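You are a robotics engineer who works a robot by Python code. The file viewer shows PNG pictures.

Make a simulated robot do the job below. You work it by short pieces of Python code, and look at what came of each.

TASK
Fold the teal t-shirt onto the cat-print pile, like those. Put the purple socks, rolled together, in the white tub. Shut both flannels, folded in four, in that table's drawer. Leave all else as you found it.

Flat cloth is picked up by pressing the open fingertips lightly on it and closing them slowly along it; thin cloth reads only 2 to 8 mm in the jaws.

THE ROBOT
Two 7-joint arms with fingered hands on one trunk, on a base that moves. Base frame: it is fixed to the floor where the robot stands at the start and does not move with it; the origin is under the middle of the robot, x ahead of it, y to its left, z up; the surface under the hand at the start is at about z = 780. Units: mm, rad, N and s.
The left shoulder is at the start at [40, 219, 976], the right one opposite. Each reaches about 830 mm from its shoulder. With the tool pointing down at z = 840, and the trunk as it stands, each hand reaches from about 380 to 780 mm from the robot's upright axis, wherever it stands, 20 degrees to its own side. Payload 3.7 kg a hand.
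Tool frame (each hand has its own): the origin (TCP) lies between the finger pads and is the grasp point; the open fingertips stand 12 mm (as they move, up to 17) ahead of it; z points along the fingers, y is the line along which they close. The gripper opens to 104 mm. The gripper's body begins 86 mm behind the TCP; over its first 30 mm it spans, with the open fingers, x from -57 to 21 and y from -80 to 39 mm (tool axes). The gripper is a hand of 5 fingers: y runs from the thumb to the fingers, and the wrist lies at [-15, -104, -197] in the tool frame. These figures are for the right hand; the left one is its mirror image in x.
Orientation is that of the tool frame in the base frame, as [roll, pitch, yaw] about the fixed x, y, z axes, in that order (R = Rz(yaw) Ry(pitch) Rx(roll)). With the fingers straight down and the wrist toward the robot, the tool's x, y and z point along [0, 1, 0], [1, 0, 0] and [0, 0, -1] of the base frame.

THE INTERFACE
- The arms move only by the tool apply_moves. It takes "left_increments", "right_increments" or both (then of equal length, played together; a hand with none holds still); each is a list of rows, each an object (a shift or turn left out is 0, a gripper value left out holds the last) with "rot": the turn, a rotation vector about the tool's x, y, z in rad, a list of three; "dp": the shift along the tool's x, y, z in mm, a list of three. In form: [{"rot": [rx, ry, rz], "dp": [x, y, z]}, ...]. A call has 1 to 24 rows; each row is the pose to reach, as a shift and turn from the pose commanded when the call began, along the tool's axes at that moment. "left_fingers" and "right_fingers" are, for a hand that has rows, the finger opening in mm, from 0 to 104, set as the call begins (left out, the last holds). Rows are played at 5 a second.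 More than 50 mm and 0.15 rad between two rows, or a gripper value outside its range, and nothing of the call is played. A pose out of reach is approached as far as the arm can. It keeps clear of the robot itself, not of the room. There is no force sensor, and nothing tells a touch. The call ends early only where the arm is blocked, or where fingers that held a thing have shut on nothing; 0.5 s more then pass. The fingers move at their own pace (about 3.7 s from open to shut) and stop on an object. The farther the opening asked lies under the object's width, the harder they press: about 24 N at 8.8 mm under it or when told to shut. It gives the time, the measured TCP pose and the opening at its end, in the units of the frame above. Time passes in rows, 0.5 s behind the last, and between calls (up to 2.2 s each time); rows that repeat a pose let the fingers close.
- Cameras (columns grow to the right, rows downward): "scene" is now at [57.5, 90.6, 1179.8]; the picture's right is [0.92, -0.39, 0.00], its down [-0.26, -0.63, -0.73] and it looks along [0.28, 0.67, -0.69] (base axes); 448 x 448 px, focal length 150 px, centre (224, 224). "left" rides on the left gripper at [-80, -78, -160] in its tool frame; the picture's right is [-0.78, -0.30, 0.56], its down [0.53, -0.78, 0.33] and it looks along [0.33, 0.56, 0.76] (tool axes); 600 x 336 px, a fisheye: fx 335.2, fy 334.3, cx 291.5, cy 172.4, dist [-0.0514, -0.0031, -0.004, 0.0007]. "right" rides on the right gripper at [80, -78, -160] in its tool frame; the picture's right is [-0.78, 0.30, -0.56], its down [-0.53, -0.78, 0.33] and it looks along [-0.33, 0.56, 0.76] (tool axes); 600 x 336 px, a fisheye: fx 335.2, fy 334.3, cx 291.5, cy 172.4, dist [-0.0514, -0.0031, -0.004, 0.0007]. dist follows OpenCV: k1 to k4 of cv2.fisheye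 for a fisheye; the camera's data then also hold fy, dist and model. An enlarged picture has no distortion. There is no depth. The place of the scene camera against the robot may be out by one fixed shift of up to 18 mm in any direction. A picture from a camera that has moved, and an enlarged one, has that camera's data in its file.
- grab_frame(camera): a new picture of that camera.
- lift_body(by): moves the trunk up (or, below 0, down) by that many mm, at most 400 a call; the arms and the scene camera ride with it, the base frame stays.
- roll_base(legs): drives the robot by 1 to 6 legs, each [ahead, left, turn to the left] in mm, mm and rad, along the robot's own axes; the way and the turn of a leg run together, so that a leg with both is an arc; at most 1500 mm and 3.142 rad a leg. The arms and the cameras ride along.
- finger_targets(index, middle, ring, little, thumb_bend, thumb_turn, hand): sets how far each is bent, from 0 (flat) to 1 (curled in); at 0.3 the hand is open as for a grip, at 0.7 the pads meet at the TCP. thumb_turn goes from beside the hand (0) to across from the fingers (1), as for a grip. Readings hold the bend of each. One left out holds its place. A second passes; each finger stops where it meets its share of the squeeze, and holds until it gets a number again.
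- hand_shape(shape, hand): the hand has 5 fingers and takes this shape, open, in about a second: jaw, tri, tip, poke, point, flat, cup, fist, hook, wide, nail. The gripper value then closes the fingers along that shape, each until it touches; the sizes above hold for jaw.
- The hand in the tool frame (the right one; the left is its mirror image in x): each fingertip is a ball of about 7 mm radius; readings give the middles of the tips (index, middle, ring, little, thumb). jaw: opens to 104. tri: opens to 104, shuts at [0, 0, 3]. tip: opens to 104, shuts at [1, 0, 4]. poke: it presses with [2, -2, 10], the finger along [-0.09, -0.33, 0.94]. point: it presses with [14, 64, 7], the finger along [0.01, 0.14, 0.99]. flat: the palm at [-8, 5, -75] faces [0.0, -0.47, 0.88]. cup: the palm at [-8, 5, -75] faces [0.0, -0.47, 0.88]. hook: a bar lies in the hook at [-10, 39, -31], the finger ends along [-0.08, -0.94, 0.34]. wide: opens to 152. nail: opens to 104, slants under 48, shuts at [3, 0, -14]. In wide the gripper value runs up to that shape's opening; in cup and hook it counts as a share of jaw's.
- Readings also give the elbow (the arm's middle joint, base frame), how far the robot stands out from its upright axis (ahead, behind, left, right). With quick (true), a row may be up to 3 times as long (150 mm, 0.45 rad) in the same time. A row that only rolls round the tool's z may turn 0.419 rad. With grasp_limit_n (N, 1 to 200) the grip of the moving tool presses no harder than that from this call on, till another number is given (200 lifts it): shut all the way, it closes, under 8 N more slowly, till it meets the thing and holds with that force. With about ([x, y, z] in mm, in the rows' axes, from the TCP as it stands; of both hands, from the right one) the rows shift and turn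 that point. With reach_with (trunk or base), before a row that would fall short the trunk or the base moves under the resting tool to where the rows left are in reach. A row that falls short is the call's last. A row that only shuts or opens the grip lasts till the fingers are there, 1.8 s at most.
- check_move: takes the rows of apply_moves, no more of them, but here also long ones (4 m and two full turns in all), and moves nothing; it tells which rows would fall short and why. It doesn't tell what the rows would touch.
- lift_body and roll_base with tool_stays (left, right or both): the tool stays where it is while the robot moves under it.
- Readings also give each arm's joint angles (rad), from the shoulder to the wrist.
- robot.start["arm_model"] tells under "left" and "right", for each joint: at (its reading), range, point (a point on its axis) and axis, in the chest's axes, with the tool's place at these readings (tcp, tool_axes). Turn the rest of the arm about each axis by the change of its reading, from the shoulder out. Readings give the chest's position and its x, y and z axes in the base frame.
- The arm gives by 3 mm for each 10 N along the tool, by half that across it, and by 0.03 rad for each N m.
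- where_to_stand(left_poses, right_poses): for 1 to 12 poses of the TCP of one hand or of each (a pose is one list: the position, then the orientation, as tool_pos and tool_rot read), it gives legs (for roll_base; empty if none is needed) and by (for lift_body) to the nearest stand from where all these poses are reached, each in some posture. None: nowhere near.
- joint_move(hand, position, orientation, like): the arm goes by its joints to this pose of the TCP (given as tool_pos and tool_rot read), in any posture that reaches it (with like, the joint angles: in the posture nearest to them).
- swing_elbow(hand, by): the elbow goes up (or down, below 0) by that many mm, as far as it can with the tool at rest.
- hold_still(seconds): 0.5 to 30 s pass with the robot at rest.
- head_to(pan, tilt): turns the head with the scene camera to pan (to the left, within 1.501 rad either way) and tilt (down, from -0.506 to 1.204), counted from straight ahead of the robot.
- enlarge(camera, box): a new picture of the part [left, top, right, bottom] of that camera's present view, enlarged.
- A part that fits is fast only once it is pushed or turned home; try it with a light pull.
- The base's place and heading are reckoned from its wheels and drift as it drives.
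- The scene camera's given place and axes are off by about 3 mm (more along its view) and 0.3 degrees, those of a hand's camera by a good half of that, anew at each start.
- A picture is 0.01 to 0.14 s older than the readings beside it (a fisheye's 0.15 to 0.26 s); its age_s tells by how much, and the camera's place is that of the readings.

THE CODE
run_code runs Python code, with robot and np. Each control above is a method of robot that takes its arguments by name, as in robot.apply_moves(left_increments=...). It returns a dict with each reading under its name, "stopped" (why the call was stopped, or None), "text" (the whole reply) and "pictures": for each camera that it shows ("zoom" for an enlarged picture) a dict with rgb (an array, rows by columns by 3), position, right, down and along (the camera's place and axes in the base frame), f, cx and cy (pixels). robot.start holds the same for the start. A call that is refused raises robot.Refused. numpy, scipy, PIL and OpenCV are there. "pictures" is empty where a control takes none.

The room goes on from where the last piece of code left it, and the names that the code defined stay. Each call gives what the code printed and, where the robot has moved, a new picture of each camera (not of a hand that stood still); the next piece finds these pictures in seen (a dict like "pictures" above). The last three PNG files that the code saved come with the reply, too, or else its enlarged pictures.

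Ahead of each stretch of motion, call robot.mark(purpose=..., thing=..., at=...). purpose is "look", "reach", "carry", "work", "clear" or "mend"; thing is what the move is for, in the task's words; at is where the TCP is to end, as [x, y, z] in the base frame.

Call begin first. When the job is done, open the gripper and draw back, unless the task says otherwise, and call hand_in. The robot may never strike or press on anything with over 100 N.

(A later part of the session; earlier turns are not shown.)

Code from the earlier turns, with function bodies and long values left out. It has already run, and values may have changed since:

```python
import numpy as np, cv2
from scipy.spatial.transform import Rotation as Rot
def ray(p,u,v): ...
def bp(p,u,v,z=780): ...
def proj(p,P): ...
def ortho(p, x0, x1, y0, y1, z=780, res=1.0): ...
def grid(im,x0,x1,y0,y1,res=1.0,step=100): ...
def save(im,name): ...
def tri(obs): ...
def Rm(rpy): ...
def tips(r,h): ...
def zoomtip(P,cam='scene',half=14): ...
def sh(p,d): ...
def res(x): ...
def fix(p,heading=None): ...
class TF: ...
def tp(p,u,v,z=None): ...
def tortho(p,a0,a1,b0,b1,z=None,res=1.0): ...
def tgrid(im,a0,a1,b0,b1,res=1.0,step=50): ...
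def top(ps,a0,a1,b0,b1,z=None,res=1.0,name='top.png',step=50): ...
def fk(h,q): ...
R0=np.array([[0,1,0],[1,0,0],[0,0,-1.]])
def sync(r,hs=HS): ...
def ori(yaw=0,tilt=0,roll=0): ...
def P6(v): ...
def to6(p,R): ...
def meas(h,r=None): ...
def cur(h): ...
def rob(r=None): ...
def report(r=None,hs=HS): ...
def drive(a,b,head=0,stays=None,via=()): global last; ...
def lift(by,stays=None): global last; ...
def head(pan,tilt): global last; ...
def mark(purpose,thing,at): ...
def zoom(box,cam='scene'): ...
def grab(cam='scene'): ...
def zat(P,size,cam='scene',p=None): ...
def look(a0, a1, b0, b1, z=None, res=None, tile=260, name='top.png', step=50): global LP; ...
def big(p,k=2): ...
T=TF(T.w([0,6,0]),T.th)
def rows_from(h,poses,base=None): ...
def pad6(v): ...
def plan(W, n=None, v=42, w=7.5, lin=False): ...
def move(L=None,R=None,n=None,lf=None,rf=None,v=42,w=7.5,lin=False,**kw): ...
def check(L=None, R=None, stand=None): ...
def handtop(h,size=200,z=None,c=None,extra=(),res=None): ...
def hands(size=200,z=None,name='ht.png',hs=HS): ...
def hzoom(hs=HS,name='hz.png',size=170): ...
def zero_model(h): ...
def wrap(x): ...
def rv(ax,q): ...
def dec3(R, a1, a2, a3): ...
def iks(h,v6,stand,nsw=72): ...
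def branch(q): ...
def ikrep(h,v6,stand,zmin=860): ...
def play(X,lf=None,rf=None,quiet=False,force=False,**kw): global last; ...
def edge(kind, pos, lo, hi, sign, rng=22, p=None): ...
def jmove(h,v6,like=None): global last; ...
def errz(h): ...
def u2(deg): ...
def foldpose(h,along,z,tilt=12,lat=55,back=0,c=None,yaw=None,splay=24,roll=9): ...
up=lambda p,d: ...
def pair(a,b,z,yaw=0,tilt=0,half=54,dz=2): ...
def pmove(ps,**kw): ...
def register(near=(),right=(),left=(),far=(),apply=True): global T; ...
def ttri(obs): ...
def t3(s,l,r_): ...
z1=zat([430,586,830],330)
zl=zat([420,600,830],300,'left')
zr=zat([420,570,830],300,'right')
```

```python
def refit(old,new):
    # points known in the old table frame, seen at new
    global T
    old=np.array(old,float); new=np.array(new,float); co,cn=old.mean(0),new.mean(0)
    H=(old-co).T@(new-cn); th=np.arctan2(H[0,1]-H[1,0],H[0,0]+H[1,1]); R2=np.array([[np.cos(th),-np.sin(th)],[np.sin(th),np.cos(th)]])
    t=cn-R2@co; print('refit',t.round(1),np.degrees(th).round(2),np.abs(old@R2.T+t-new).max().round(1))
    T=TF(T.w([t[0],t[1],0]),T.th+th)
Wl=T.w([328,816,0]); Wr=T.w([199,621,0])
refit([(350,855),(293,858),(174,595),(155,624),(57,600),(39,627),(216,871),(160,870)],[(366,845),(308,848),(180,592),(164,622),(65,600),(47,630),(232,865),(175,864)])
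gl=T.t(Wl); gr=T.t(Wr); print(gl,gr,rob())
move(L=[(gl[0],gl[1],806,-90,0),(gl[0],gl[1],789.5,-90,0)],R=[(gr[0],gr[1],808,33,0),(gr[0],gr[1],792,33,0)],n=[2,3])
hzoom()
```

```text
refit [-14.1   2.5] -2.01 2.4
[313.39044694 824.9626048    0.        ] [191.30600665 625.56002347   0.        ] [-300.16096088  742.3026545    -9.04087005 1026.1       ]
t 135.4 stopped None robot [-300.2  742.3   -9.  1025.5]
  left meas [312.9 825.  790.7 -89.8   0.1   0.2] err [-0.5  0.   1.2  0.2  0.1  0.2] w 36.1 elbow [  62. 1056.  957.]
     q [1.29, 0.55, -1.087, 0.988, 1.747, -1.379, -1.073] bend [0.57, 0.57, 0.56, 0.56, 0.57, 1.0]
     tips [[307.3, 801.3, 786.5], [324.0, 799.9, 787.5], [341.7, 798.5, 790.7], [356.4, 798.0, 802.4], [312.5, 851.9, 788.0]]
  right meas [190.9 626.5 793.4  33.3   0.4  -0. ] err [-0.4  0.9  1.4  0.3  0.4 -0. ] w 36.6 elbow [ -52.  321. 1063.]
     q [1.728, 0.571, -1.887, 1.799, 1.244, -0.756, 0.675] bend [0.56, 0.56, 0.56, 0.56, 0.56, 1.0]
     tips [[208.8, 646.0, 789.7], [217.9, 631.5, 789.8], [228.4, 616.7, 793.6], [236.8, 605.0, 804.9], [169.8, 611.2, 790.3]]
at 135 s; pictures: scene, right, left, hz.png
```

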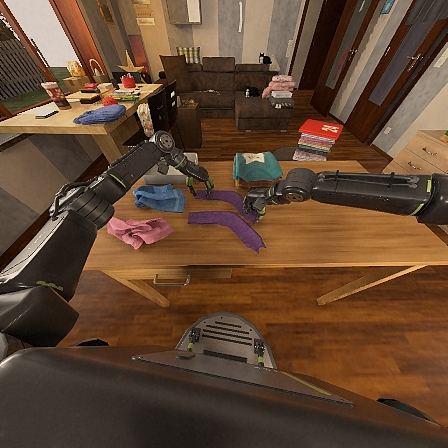

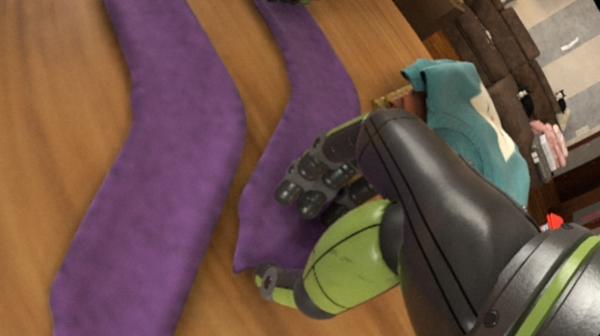

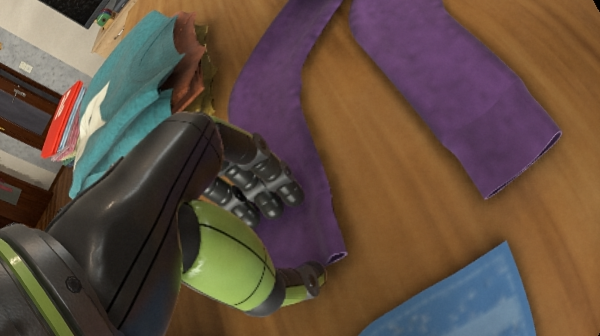

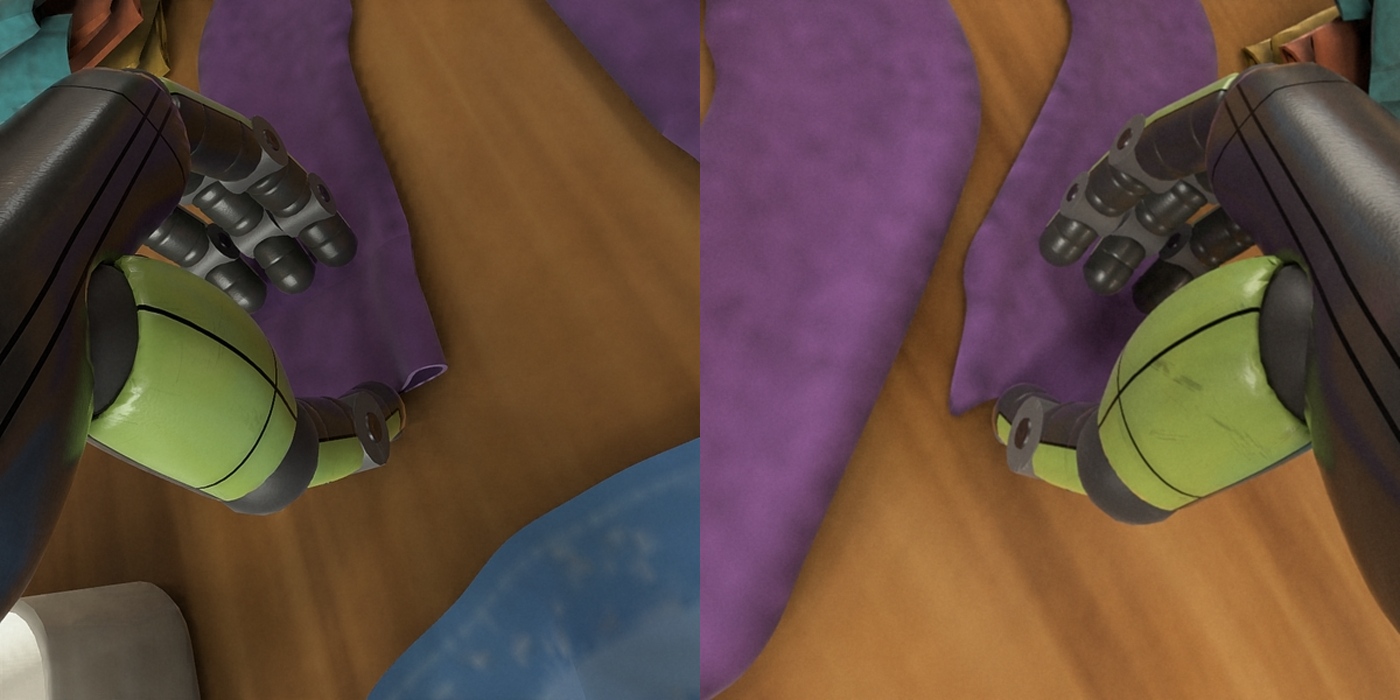

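```python
l1=(313.4,811,788.3,-90,0); r1=tuple(np.r_[gr[:2]+14*u2(33),790.7,33,0])
move(L=[l1,l1],R=[r1,r1],n=[6,2],lin=True,lf=0,rf=0,grasp_limit_n=12)
mark('carry','purple socks',(180,825,803))
move(L=[(308,808,830,-90,0),(280,808,875,-90,0)],R=[(203,636,832,33,0),(177,637,877,33,0)],n=[2,3])
z1=zat([240,730,830],330); save(big(z1),'c.png'); hzoom(size=260)
```

```text
t 137.5 stopped None robot [-300.2  742.3   -9.  1026. ]
  left meas [312.9 810.  791.3 -89.8   0.2   0.3] err [-0.5 -1.   3.   0.2  0.2  0.3] w 0.0 elbow [  65. 1048.  957.]
     q [1.293, 0.52, -1.091, 0.979, 1.735, -1.367, -1.054] bend [0.68, 0.71, 0.72, 0.72, 0.7, 1.0]
     tips [[307.5, 806.4, 786.1], [323.8, 807.0, 788.1], [341.1, 809.8, 791.3], [355.4, 808.2, 803.9], [313.2, 819.8, 787.5]]
  right meas [203.5 634.  793.7  32.9   0.1   0. ] err [ 0.4  0.8  3.  -0.1  0.1  0. ] w 0.0 elbow [ -43.  334. 1066.]
     q [1.735, 0.522, -1.899, 1.737, 1.279, -0.747, 0.66] bend [0.7, 0.71, 0.72, 0.72, 0.7, 1.0]
     tips [[204.8, 642.1, 788.0], [213.3, 627.0, 789.8], [218.4, 610.0, 793.5], [228.9, 598.7, 805.8], [196.3, 628.9, 789.1]]
t 139.2 stopped None robot [-300.2  742.2   -9.  1024.8]
  left meas [279.6 808.4 875.1 -89.8  -0.    0.1] err [-0.4  0.4  0.1  0.2 -0.   0.1] w 0.0 elbow [  61. 1074.  989.]
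     q [1.401, 0.609, -1.077, 1.208, 1.775, -1.454, -0.841] bend [0.68, 0.71, 0.72, 0.72, 0.7, 1.0]
     tips [[271.8, 804.1, 869.8], [290.5, 805.4, 871.8], [307.5, 809.2, 875.2], [322.1, 806.5, 887.6], [278.5, 815.8, 871.3]]
  right meas [176.7 637.2 877.   32.8   0.   -0.2] err [-0.3  0.2  0.  -0.2  0.  -0.2] w 0.0 elbow [ -63.  323. 1110.]
     q [1.901, 0.571, -1.819, 1.848, 1.438, -0.887, 0.653] bend [0.69, 0.71, 0.72, 0.72, 0.7, 1.0]
     tips [[175.4, 643.3, 872.9], [185.3, 629.6, 872.6], [191.6, 613.2, 876.9], [202.1, 601.9, 889.2], [171.4, 631.8, 873.5]]
at 140 s; pictures: scene, right, left, c.png, hz.png
```

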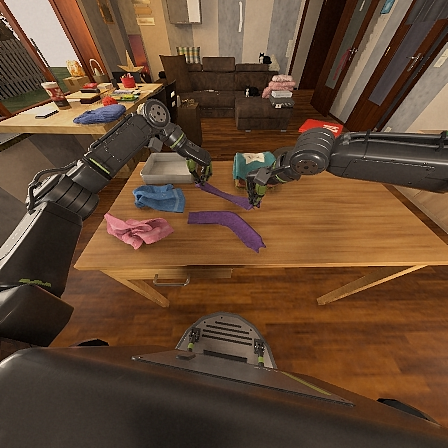

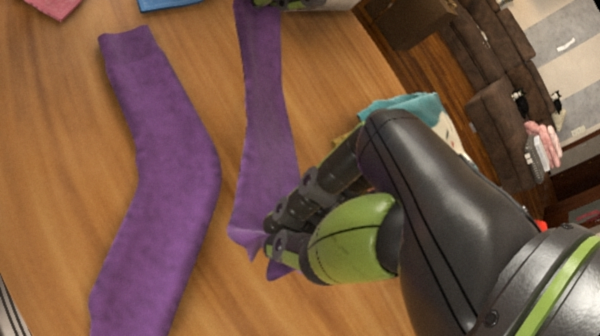

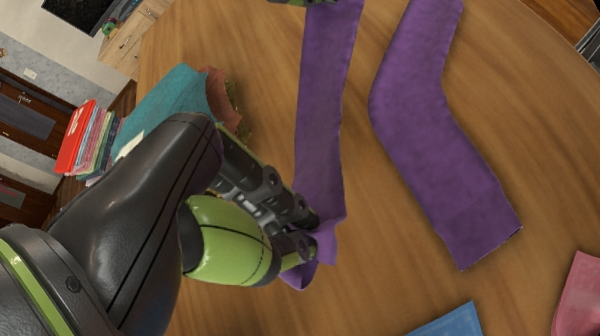

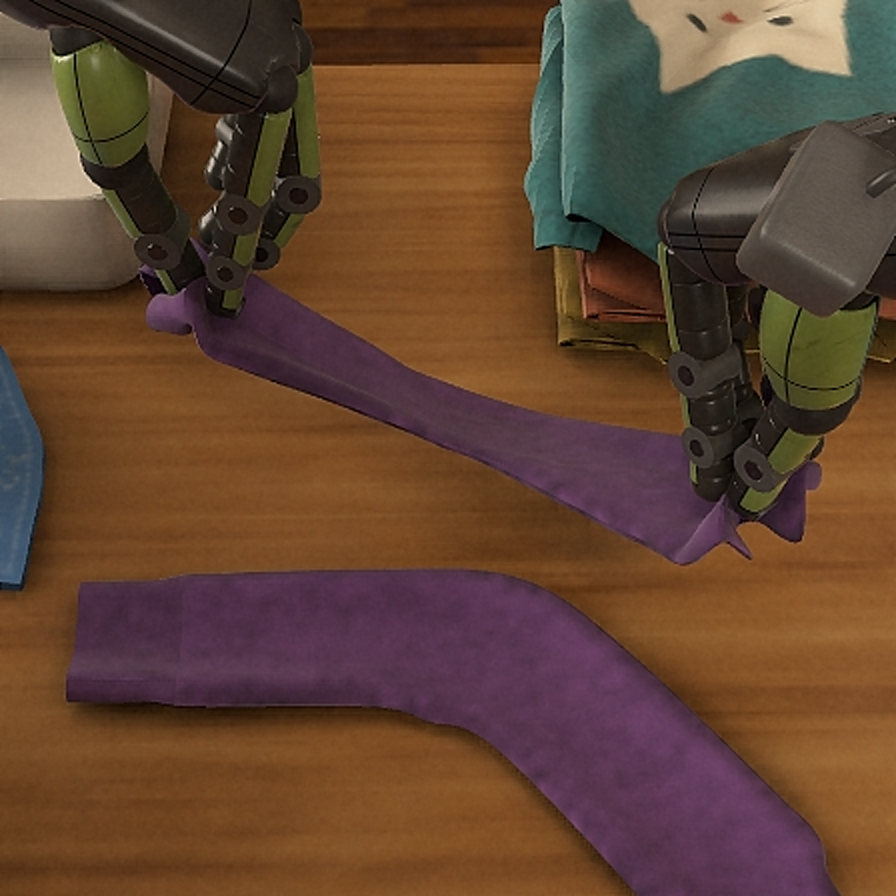

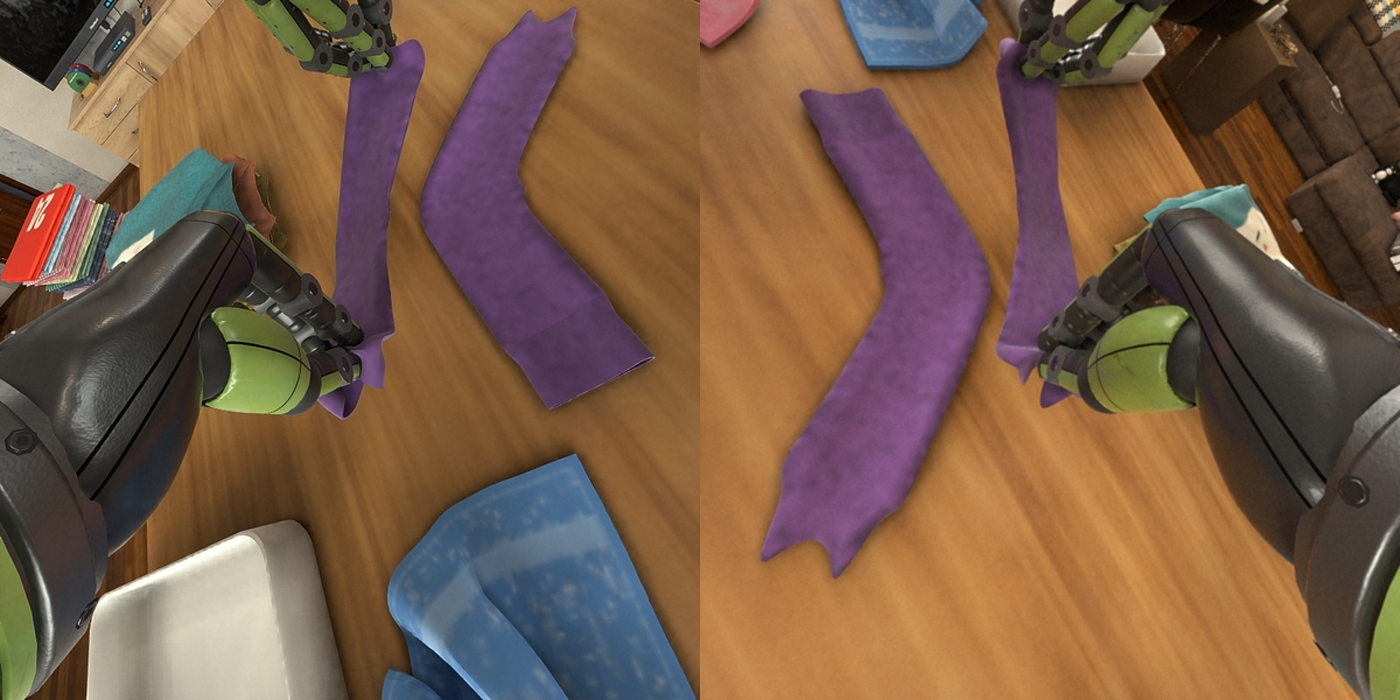

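```python
move(L=[(212,817,862,-91,0),(188,822,825,-93,-5),(179,824,804,-93,-10)],R=[(116,635,864,34,0),(95,637,827,35,-5),(87,638,806,35,-10)],n=[3,3,3])
look(0,320,560,920,z=788,res=0.5); hzoom(size=220)
```

```text
t 142.1 stopped None robot [-300.2  742.3   -9.  1025.2]
  left meas [178.5 824.7 803.7 -93.   -9.9  -0.1] err [-0.5  0.7 -0.3  0.   0.1 -0.1] w 0.0 elbow [  27. 1127.  963.]
     q [1.267, 0.799, -1.175, 1.717, 1.651, -1.381, -0.604] bend [0.68, 0.71, 0.72, 0.72, 0.7, 1.0]
     tips [[170.5, 821.9, 797.8], [189.2, 821.8, 799.9], [206.4, 824.0, 803.8], [220.8, 818.4, 815.5], [177.9, 832.7, 801.2]]
  right meas [ 86.9 637.9 805.4  35.  -10.    0.1] err [-0.1 -0.1 -0.6 -0.  -0.   0.1] w 0.0 elbow [ -61.  319. 1094.]
     q [1.843, 0.581, -1.902, 2.08, 1.332, -0.956, 0.831] bend [0.69, 0.71, 0.72, 0.72, 0.7, 1.0]
     tips [[84.7, 643.5, 801.0], [95.0, 630.2, 800.5], [102.6, 614.4, 805.2], [115.3, 604.7, 816.8], [81.3, 632.0, 803.2]]
at 142 s; pictures: scene, right, left, top.png, hz.png
```

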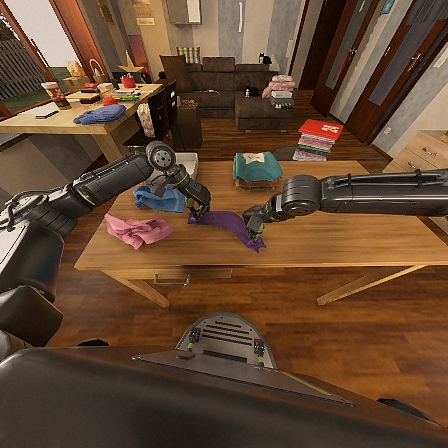

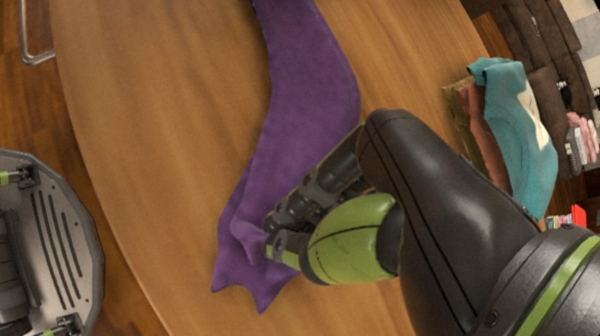

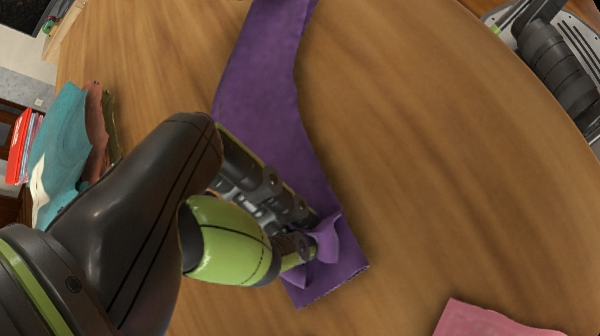

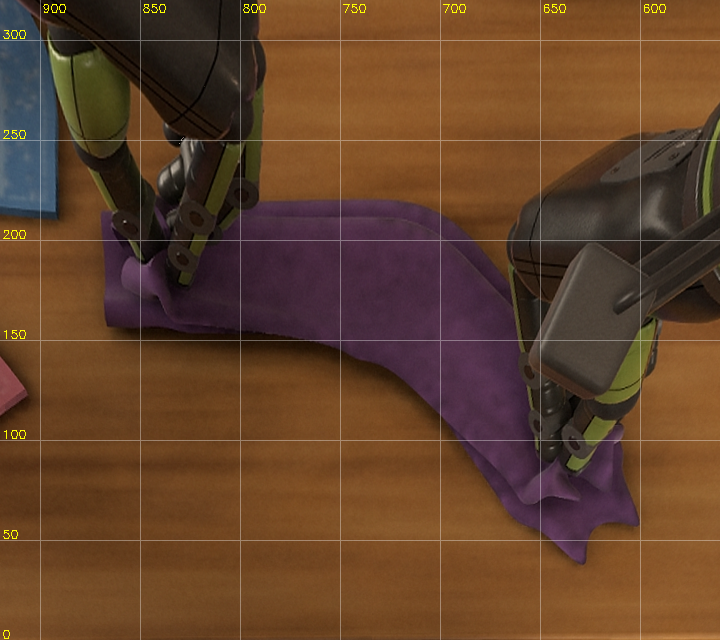

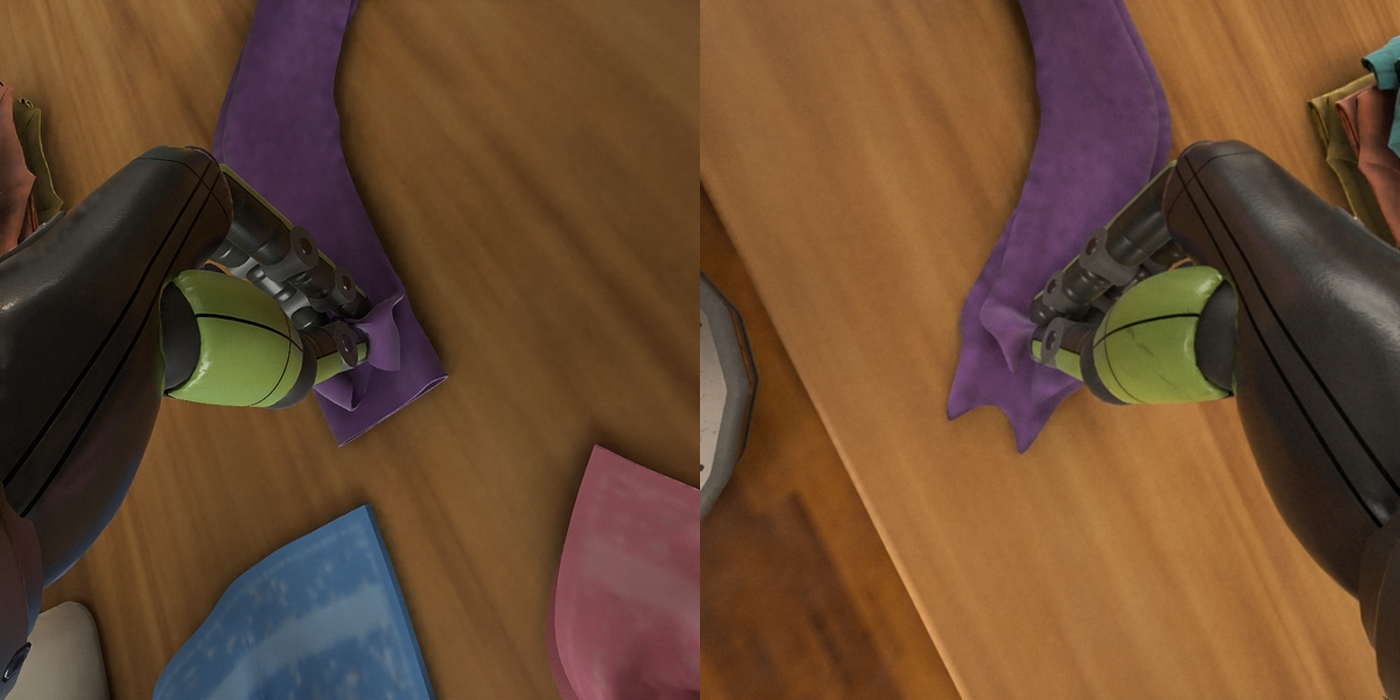

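```python
mark('clear','purple socks',(175,845,860))
r1=tuple(np.r_[np.array([87,638])-18*u2(35),806,35,-8]); r2=tuple(np.r_[np.array([87,638])-22*u2(35),830,35,5])
move(L=[(179,842,804,-93,-8),(175,848,860,-90,0)],R=[r1,r2],n=[6,3],lf=38,rf=38)
look(0,320,560,920,z=788,res=0.5); hzoom(size=220)
```

```text
t 144.8 stopped None robot [-300.2  742.3   -9.  1024.7]
  left meas [174.7 848.3 860.3 -90.    0.1  -0.1] err [-0.3  0.3  0.3 -0.   0.1 -0.1] w 36.8 elbow [   2. 1162.  973.]
     q [1.257, 0.937, -1.033, 1.763, 1.824, -1.356, -0.639] bend [0.55, 0.55, 0.55, 0.56, 0.56, 1.0]
     tips [[168.7, 822.3, 856.9], [185.8, 822.6, 856.3], [202.5, 822.3, 860.8], [217.5, 820.3, 872.4], [174.5, 875.3, 857.0]]
  right meas [ 69.  626.1 829.9  35.    4.9  -0. ] err [ 0.1  0.7 -0.1  0.  -0.1 -0. ] w 38.4 elbow [-108.  270. 1080.]
     q [1.836, 0.801, -1.888, 2.334, 0.995, -0.867, 1.021] bend [0.56, 0.55, 0.56, 0.55, 0.55, 1.0]
     tips [[86.6, 645.7, 827.8], [97.5, 631.9, 828.5], [106.5, 618.0, 831.9], [116.4, 607.8, 844.3], [47.5, 610.0, 824.9]]
at 145 s; pictures: scene, right, left, top.png, hz.png
```

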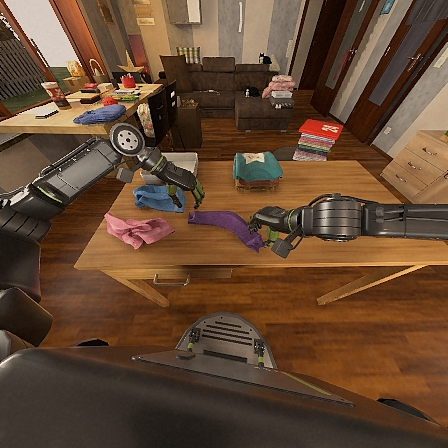

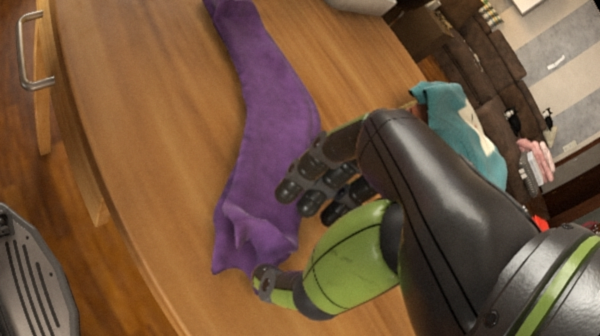

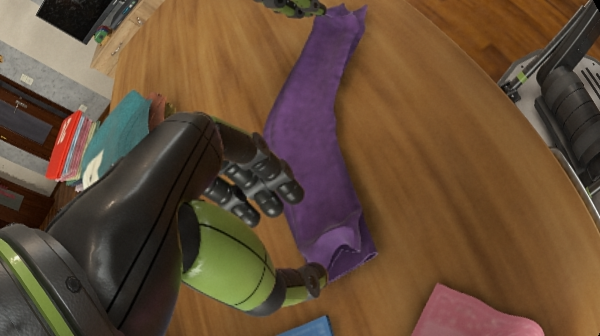

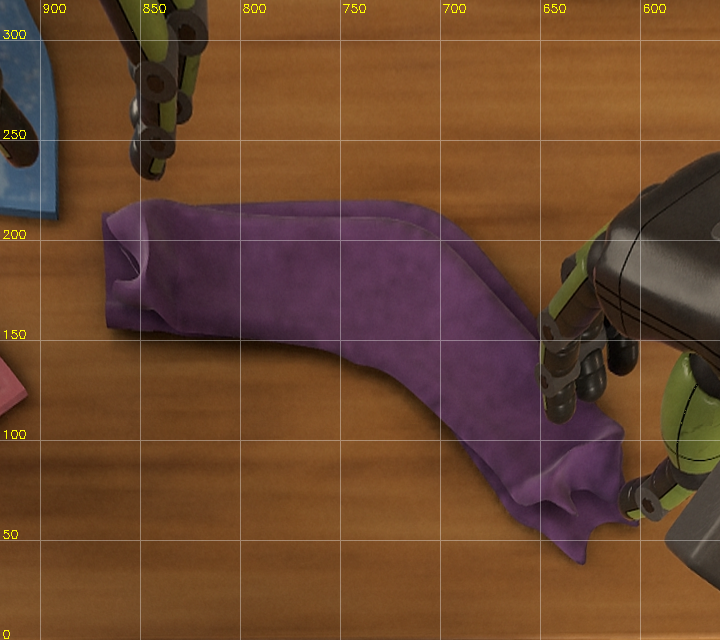

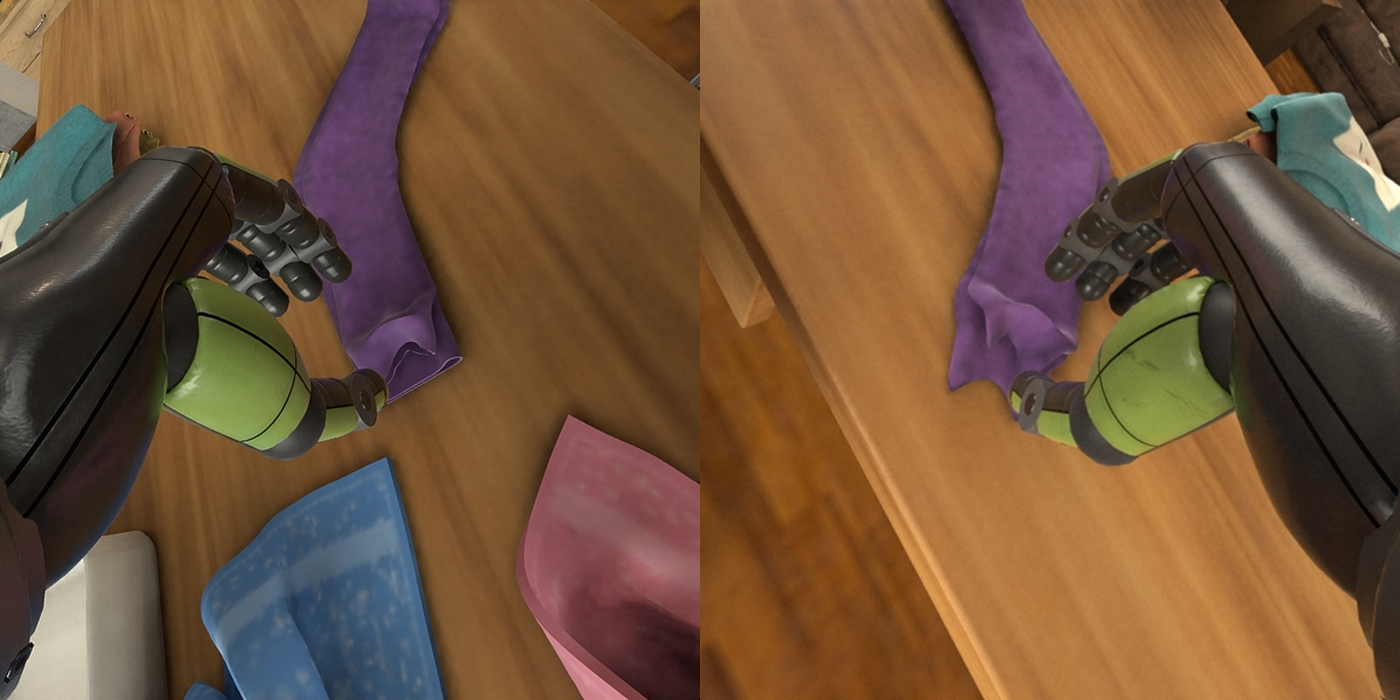

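```python
def tipoff(which,w):
    g=8+w/2
    return np.array([0,-g,3.]) if which=='T' else np.array([0,g,3.5]) if which=='F' else np.zeros(3)
def pose_by(which,xy,z,yaw,tilt,w,roll=0):
    # TCP pose that puts the thumb (T) or finger (F) tip centre at xy,z
    R=Rot.from_euler('ZYX',[np.radians(yaw),-np.radians(tilt),np.radians(roll)]).as_matrix()@R0
    p=np.array([xy[0],xy[1],z])-R@tipoff(which,w)
    return (p[0],p[1],p[2],yaw,tilt,roll)
O1=np.array([55,618.]); H1=35
def S1_(s,lat=0): return O1+s*u2(H1)+lat*u2(H1+90)
mark('reach','purple socks',(72,630,793))
g=pose_by('T',S1_(-4),787.3,H1,4,38); print(np.round(g,1))
move(R=[up(g,14),g],n=[2,2])
g2=pose_by('F',S1_(47),791,H1,4,2)
move(R=[g2,g2],n=[7,1],lin=True,rf=0,grasp_limit_n=10)
def peek(P,size=200,cams=('scene','left','right'),name='c.png',px=620):
    save(np.hstack([cv2.resize(zat(P,size,c)['rgb'],(px,px),interpolation=cv2.INTER_CUBIC) for c in cams]),name)
peek([100,650,800],180)
```

```text
[ 73.6 631.  792.2  35.    4.    0. ]
t 146.0 stopped None robot [-300.2  742.2   -9.  1024.8]
  right meas [ 73.5 631.8 794.1  35.1   4.2  -0.1] err [-0.1  0.7  1.9  0.1  0.2 -0.1] w 38.6 elbow [ -93.  278. 1057.]
     q [1.73, 0.759, -1.911, 2.295, 0.869, -0.862, 1.059] bend [0.56, 0.56, 0.56, 0.55, 0.54, 1.0]
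     tips [[91.0, 651.4, 791.7], [101.9, 637.6, 792.4], [110.9, 623.7, 795.9], [121.0, 613.6, 808.2], [51.9, 615.6, 789.4]]
t 148.1 stopped None robot [-300.2  742.3   -9.  1025.8]
  right meas [ 86.5 640.6 795.5  35.1   4.2  -0.1] err [ 0.6  0.9  1.6  0.1  0.2 -0.1] w 0.0 elbow [ -83.  288. 1063.]
     q [1.744, 0.71, -1.918, 2.246, 0.883, -0.846, 1.066] bend [0.7, 0.71, 0.72, 0.72, 0.7, 1.0]
     tips [[86.4, 647.4, 792.2], [94.6, 633.4, 791.0], [102.9, 617.6, 794.7], [112.1, 605.8, 807.7], [77.6, 634.2, 790.9]]
at 149 s; pictures: scene, right, c.png
```

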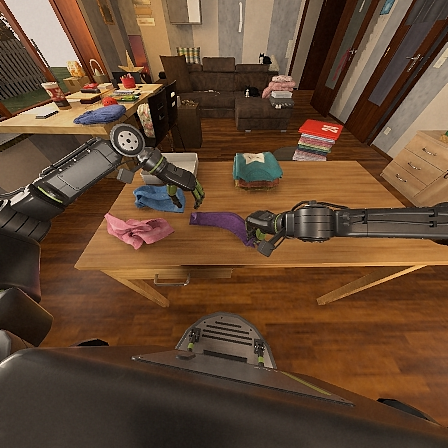

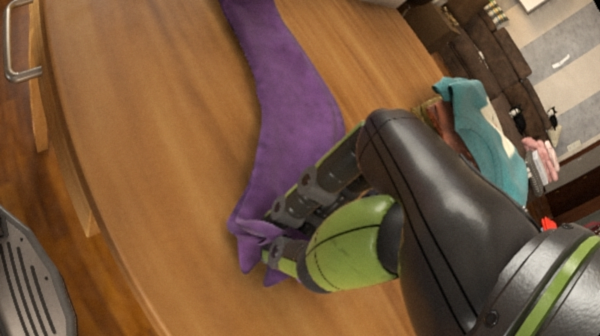

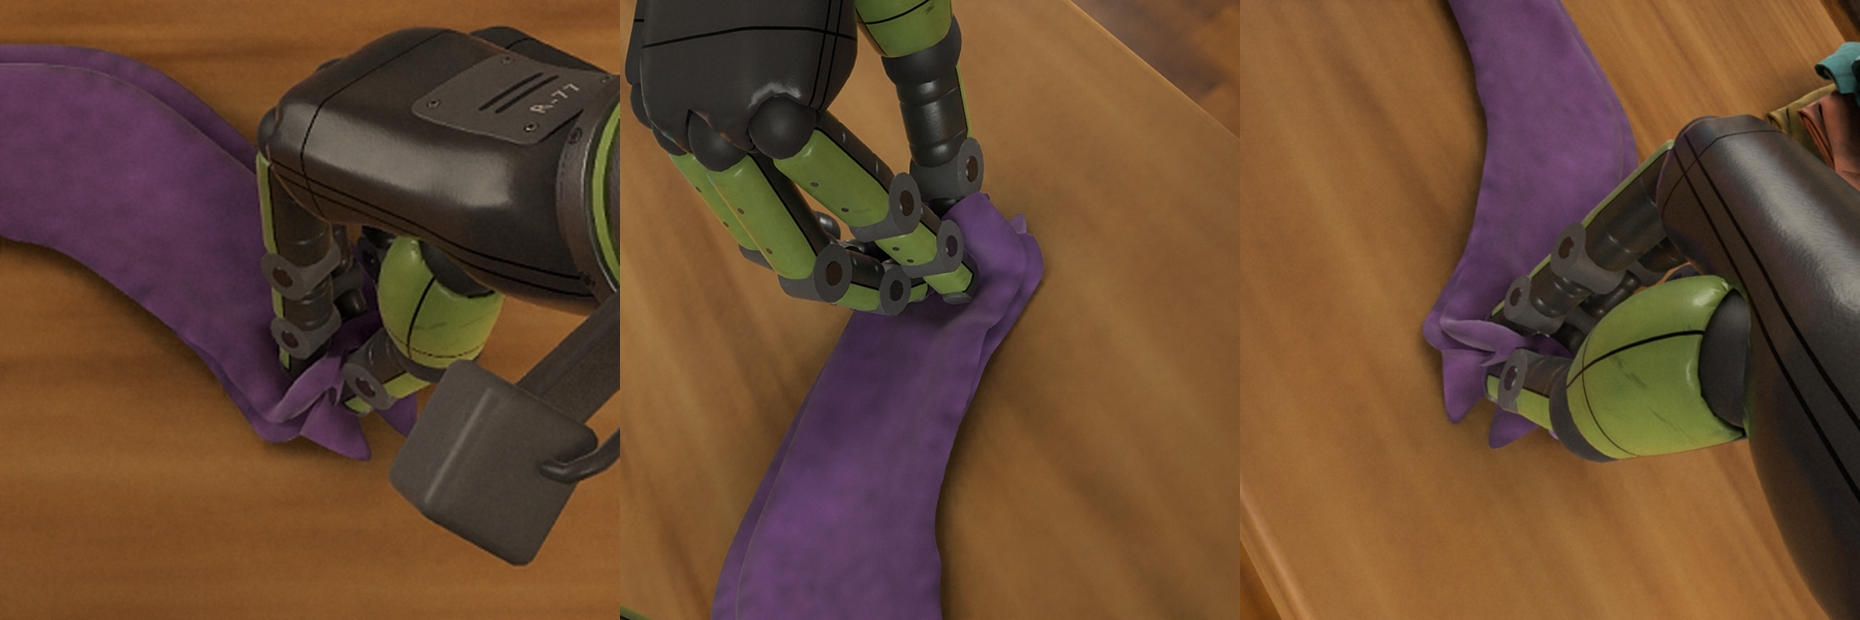

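```python
def at1(s,z,tilt,lat=0,dy=0): p=S1_(s,lat); return (p[0],p[1],z,H1+dy,tilt,0)
mark('work','purple socks',at1(88,814,-50))
move(R=[at1(44,815,-8),at1(66,826,-32),at1(88,814,-50)],n=[3,4,4])
peek([110,660,800],180)
```

```text
t 151.9 stopped None robot [-300.2  742.3   -9.  1025.7]
  right meas [127.  669.  813.8  34.8 -49.8  -0.4] err [-0.1  0.6 -0.2 -0.2  0.2 -0.4] w 0.0 elbow [  13.  487. 1081.]
     q [1.766, 0.002, -1.911, 1.154, 1.957, -1.56, 0.302] bend [0.7, 0.71, 0.72, 0.72, 0.7, 1.0]
     tips [[121.7, 673.4, 809.9], [131.7, 659.4, 811.2], [142.7, 645.6, 813.3], [160.3, 639.7, 820.4], [118.7, 663.1, 820.0]]
at 152 s; pictures: scene, right, c.png
```

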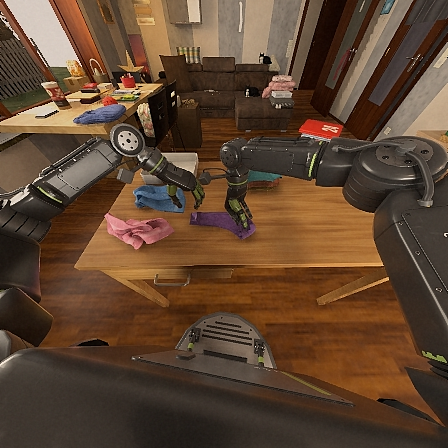

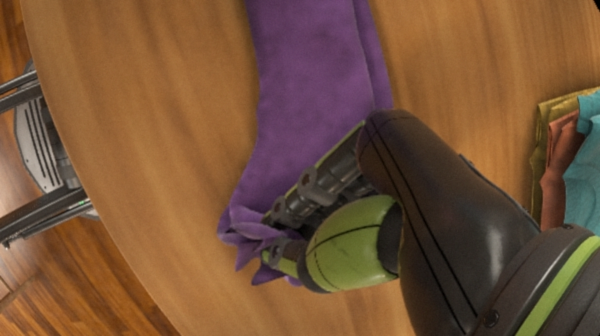

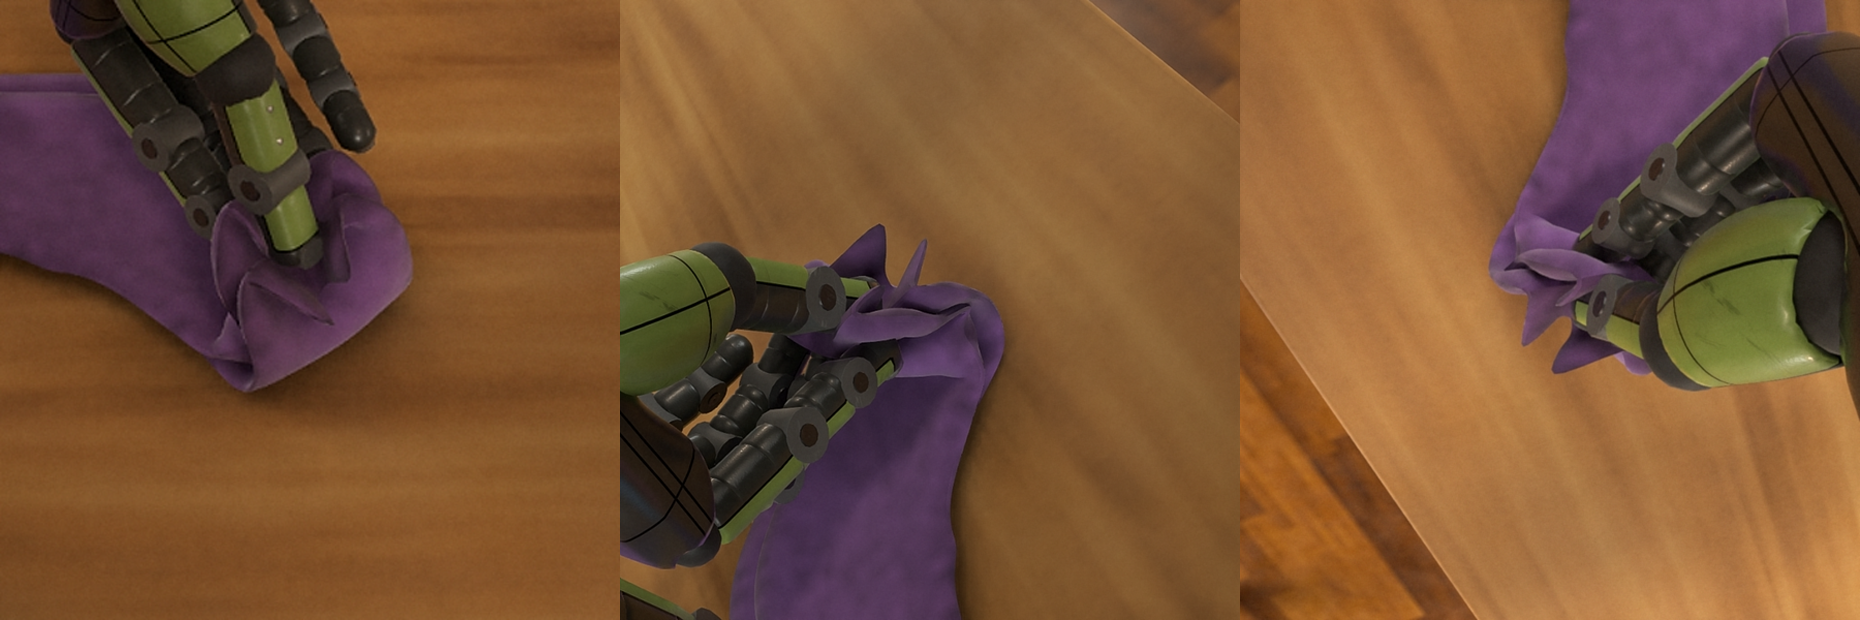

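```python
move(R=[pose_by('T',S1_(81),818,H1,-32,9),pose_by('T',S1_(86),810,H1,-10,20),pose_by('T',S1_(92),801,H1,10,34)],n=[3,3,3],rf=34)
peek([120,665,800],160)
```

```text
t 154.3 stopped None robot [-300.2  742.2   -9.  1025.3]
  right meas [150.2 684.7 808.8  35.   10.1  -0.2] err [ 0.1  0.1  0.5  0.   0.1 -0.2] w 33.4 elbow [ -49.  327. 1069.]
     q [1.747, 0.545, -1.911, 2.042, 0.831, -0.752, 1.129] bend [0.57, 0.57, 0.57, 0.57, 0.57, 1.0]
     tips [[166.7, 703.4, 809.3], [176.1, 690.6, 809.3], [186.5, 676.5, 812.7], [193.4, 663.8, 826.0], [130.9, 670.6, 801.4]]
at 154 s; pictures: scene, right, c.png
```

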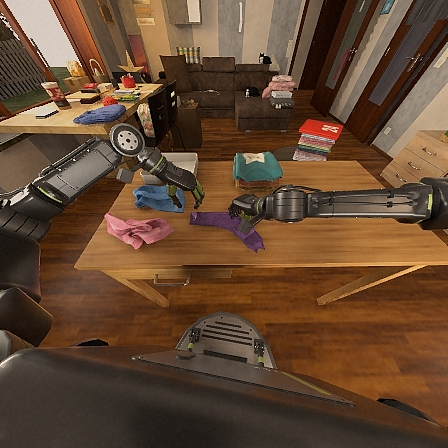

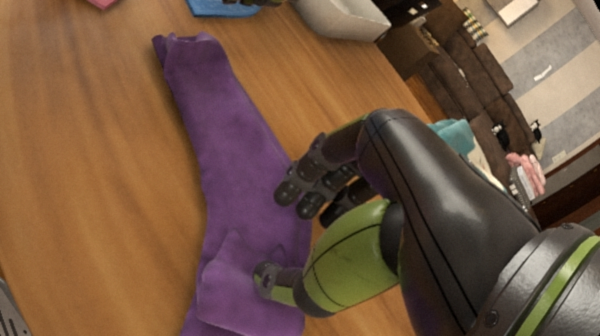

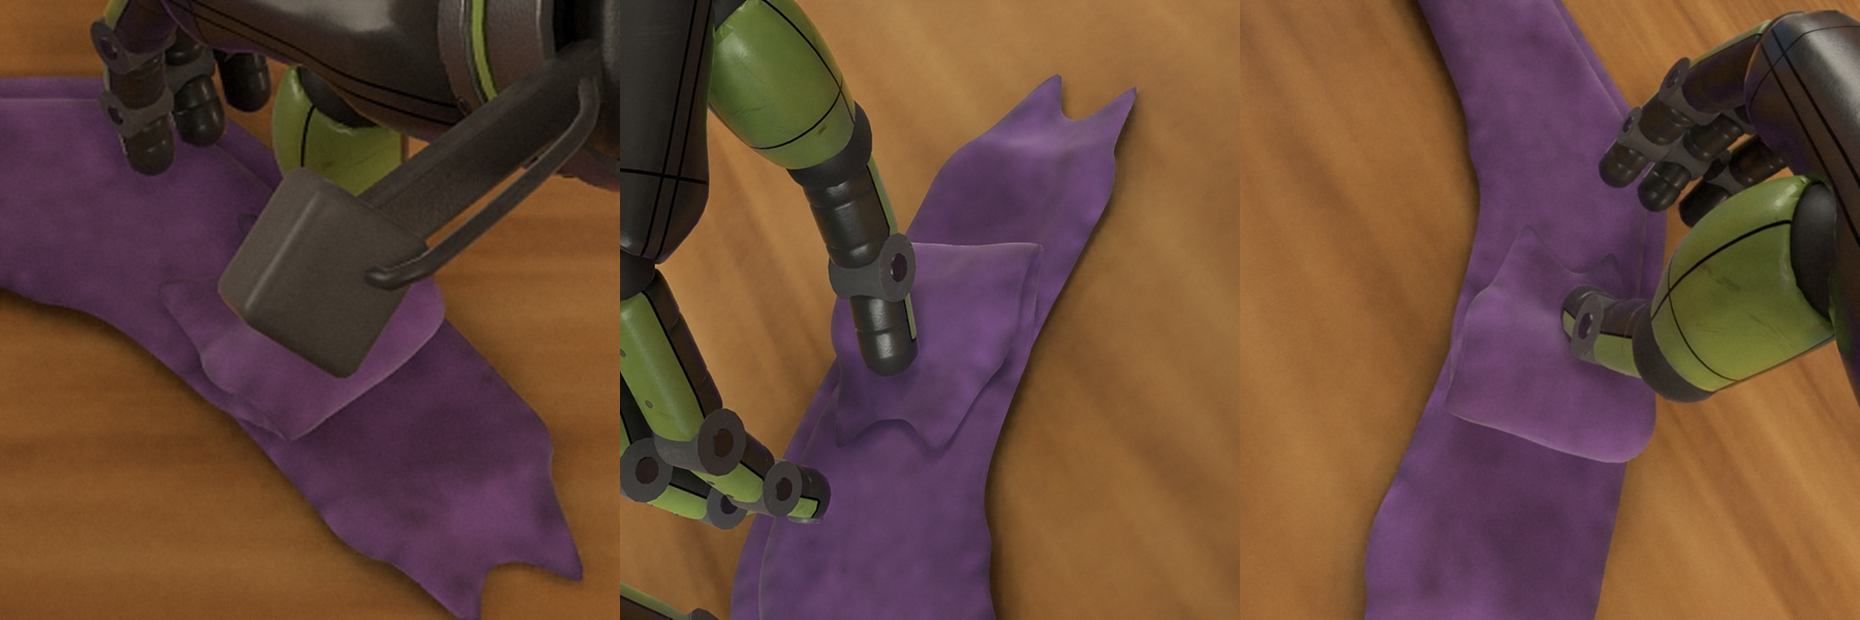

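```python
mark('mend','purple socks',(70,628,792))
g=pose_by('T',S1_(-2),787.3,H1,1,28); print(np.round(g,1))
move(R=[pose_by('T',S1_(90),828,H1,8,34),pose_by('T',S1_(10),828,H1,2,30),up(g,16)],n=[2,3,2],rf=28)
peek([100,650,795],170)
hands(z=786,size=200,hs=('right',))
```

```text
[ 71.3 629.4 790.7  35.    1.    0. ]
t 156.1 stopped None robot [-300.2  742.3   -9.  1025.8]
  right meas [ 70.6 629.2 807.1  35.1   1.    0. ] err [-0.8 -0.2  0.4  0.1  0.   0. ] w 25.3 elbow [ -91.  287. 1092.]
     q [1.871, 0.719, -1.991, 2.281, 1.002, -0.831, 1.052] bend [0.59, 0.59, 0.59, 0.59, 0.61, 1.0]
     tips [[84.0, 645.6, 803.1], [94.0, 632.5, 803.4], [104.5, 620.3, 807.4], [114.6, 608.7, 819.9], [51.9, 617.1, 802.6]]
at 156 s; pictures: scene, right, c.png, ht.png
```

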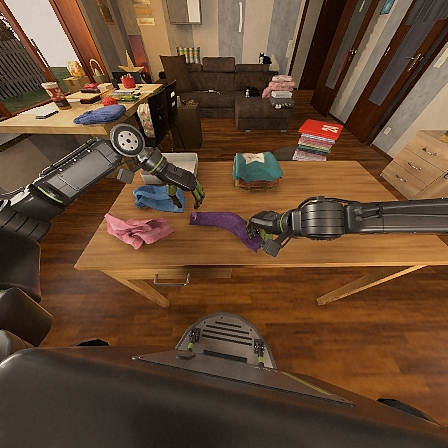

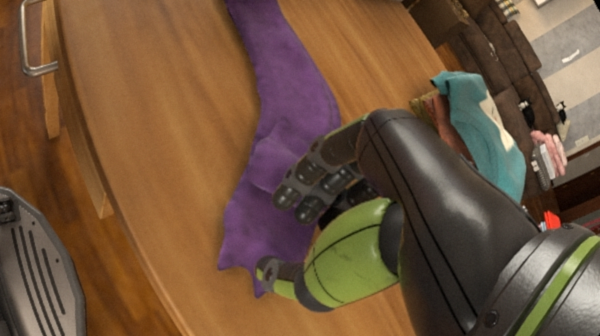

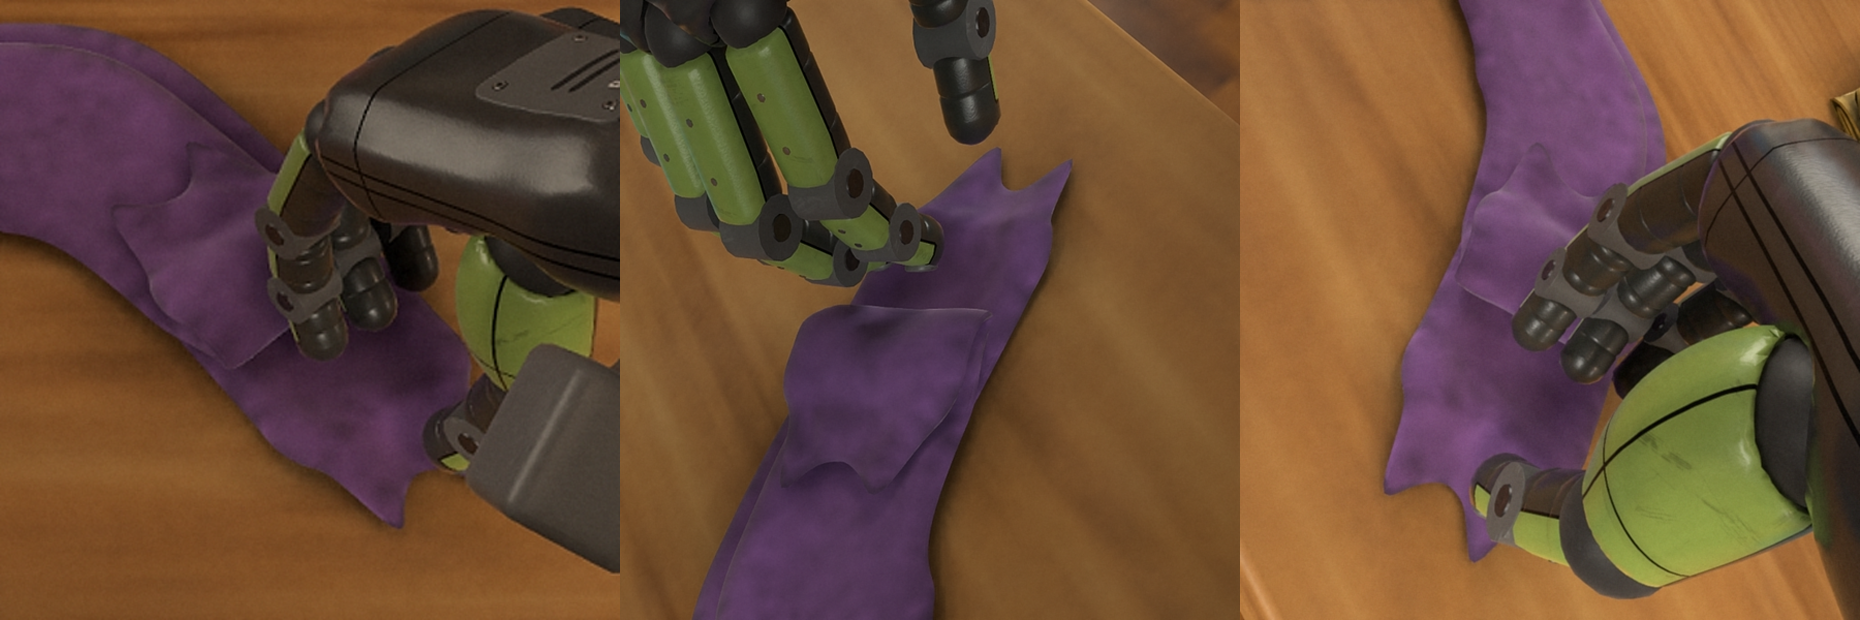

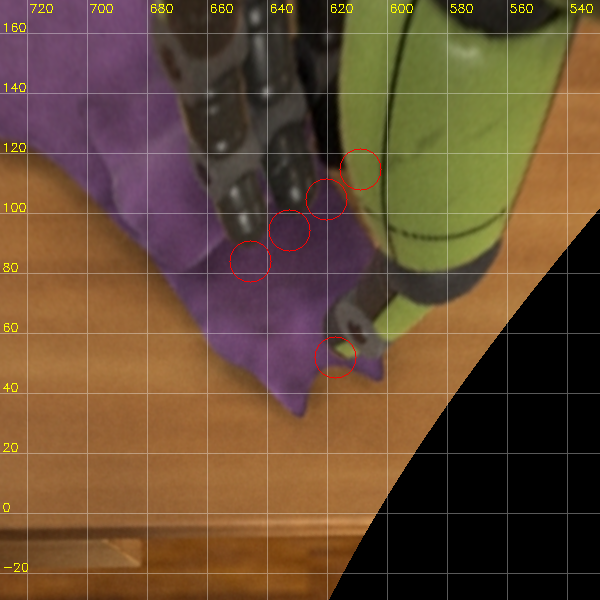

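```python
g=pose_by('T',S1_(-3),787.5,H1,1,26)
move(R=[g],n=[3])
g2=pose_by('F',S1_(39),788.5,H1,1,2)
move(R=[g2,g2],n=[5,1],lin=True,rf=0,grasp_limit_n=10)
mark('work','purple socks',at1(80,816,-40))
move(R=[at1(37,815,-6),at1(58,828,-25),at1(80,818,-40)],n=[3,3,3])
peek([115,660,800],160)
```

```text
t 157.2 stopped None robot [-300.2  742.2   -9.  1025.8]
  right meas [ 69.7 628.5 793.1  35.1   1.2  -0.1] err [-0.   0.2  2.2  0.1  0.2 -0.1] w 25.5 elbow [ -89.  286. 1081.]
     q [1.826, 0.723, -2.0, 2.281, 0.937, -0.829, 1.073] bend [0.59, 0.6, 0.59, 0.59, 0.61, 1.0]
     tips [[83.1, 644.9, 789.1], [93.1, 631.8, 789.5], [103.6, 619.5, 793.5], [113.6, 608.0, 806.1], [52.4, 615.4, 789.5]]
t 159.0 stopped None robot [-300.2  742.3   -9.  1025.8]
  right meas [ 79.8 635.1 794.2  35.1   1.2  -0.1] err [ 0.3 -0.1  2.4  0.1  0.2 -0.1] w 0.0 elbow [ -81.  293. 1082.]
     q [1.822, 0.688, -1.988, 2.241, 0.96, -0.824, 1.063] bend [0.7, 0.71, 0.72, 0.71, 0.7, 1.0]
     tips [[78.6, 641.7, 790.2], [88.3, 626.0, 789.8], [95.8, 613.4, 794.1], [104.8, 601.1, 806.3], [71.2, 628.3, 789.5]]
t 161.4 stopped None robot [-300.2  742.3   -9.  1025.2]
  right meas [119.7 663.9 818.1  35.2 -40.2   0.1] err [-0.8 -0.   0.1  0.2 -0.2  0.1] w 0.0 elbow [  -1.  445. 1107.]
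     q [1.854, 0.136, -1.936, 1.41, 1.932, -1.358, 0.398] bend [0.7, 0.71, 0.72, 0.72, 0.7, 1.0]
     tips [[116.8, 667.7, 813.0], [123.9, 654.3, 812.8], [135.5, 642.1, 817.5], [151.1, 634.4, 826.4], [112.3, 657.6, 821.7]]
at 161 s; pictures: scene, right, c.png
```

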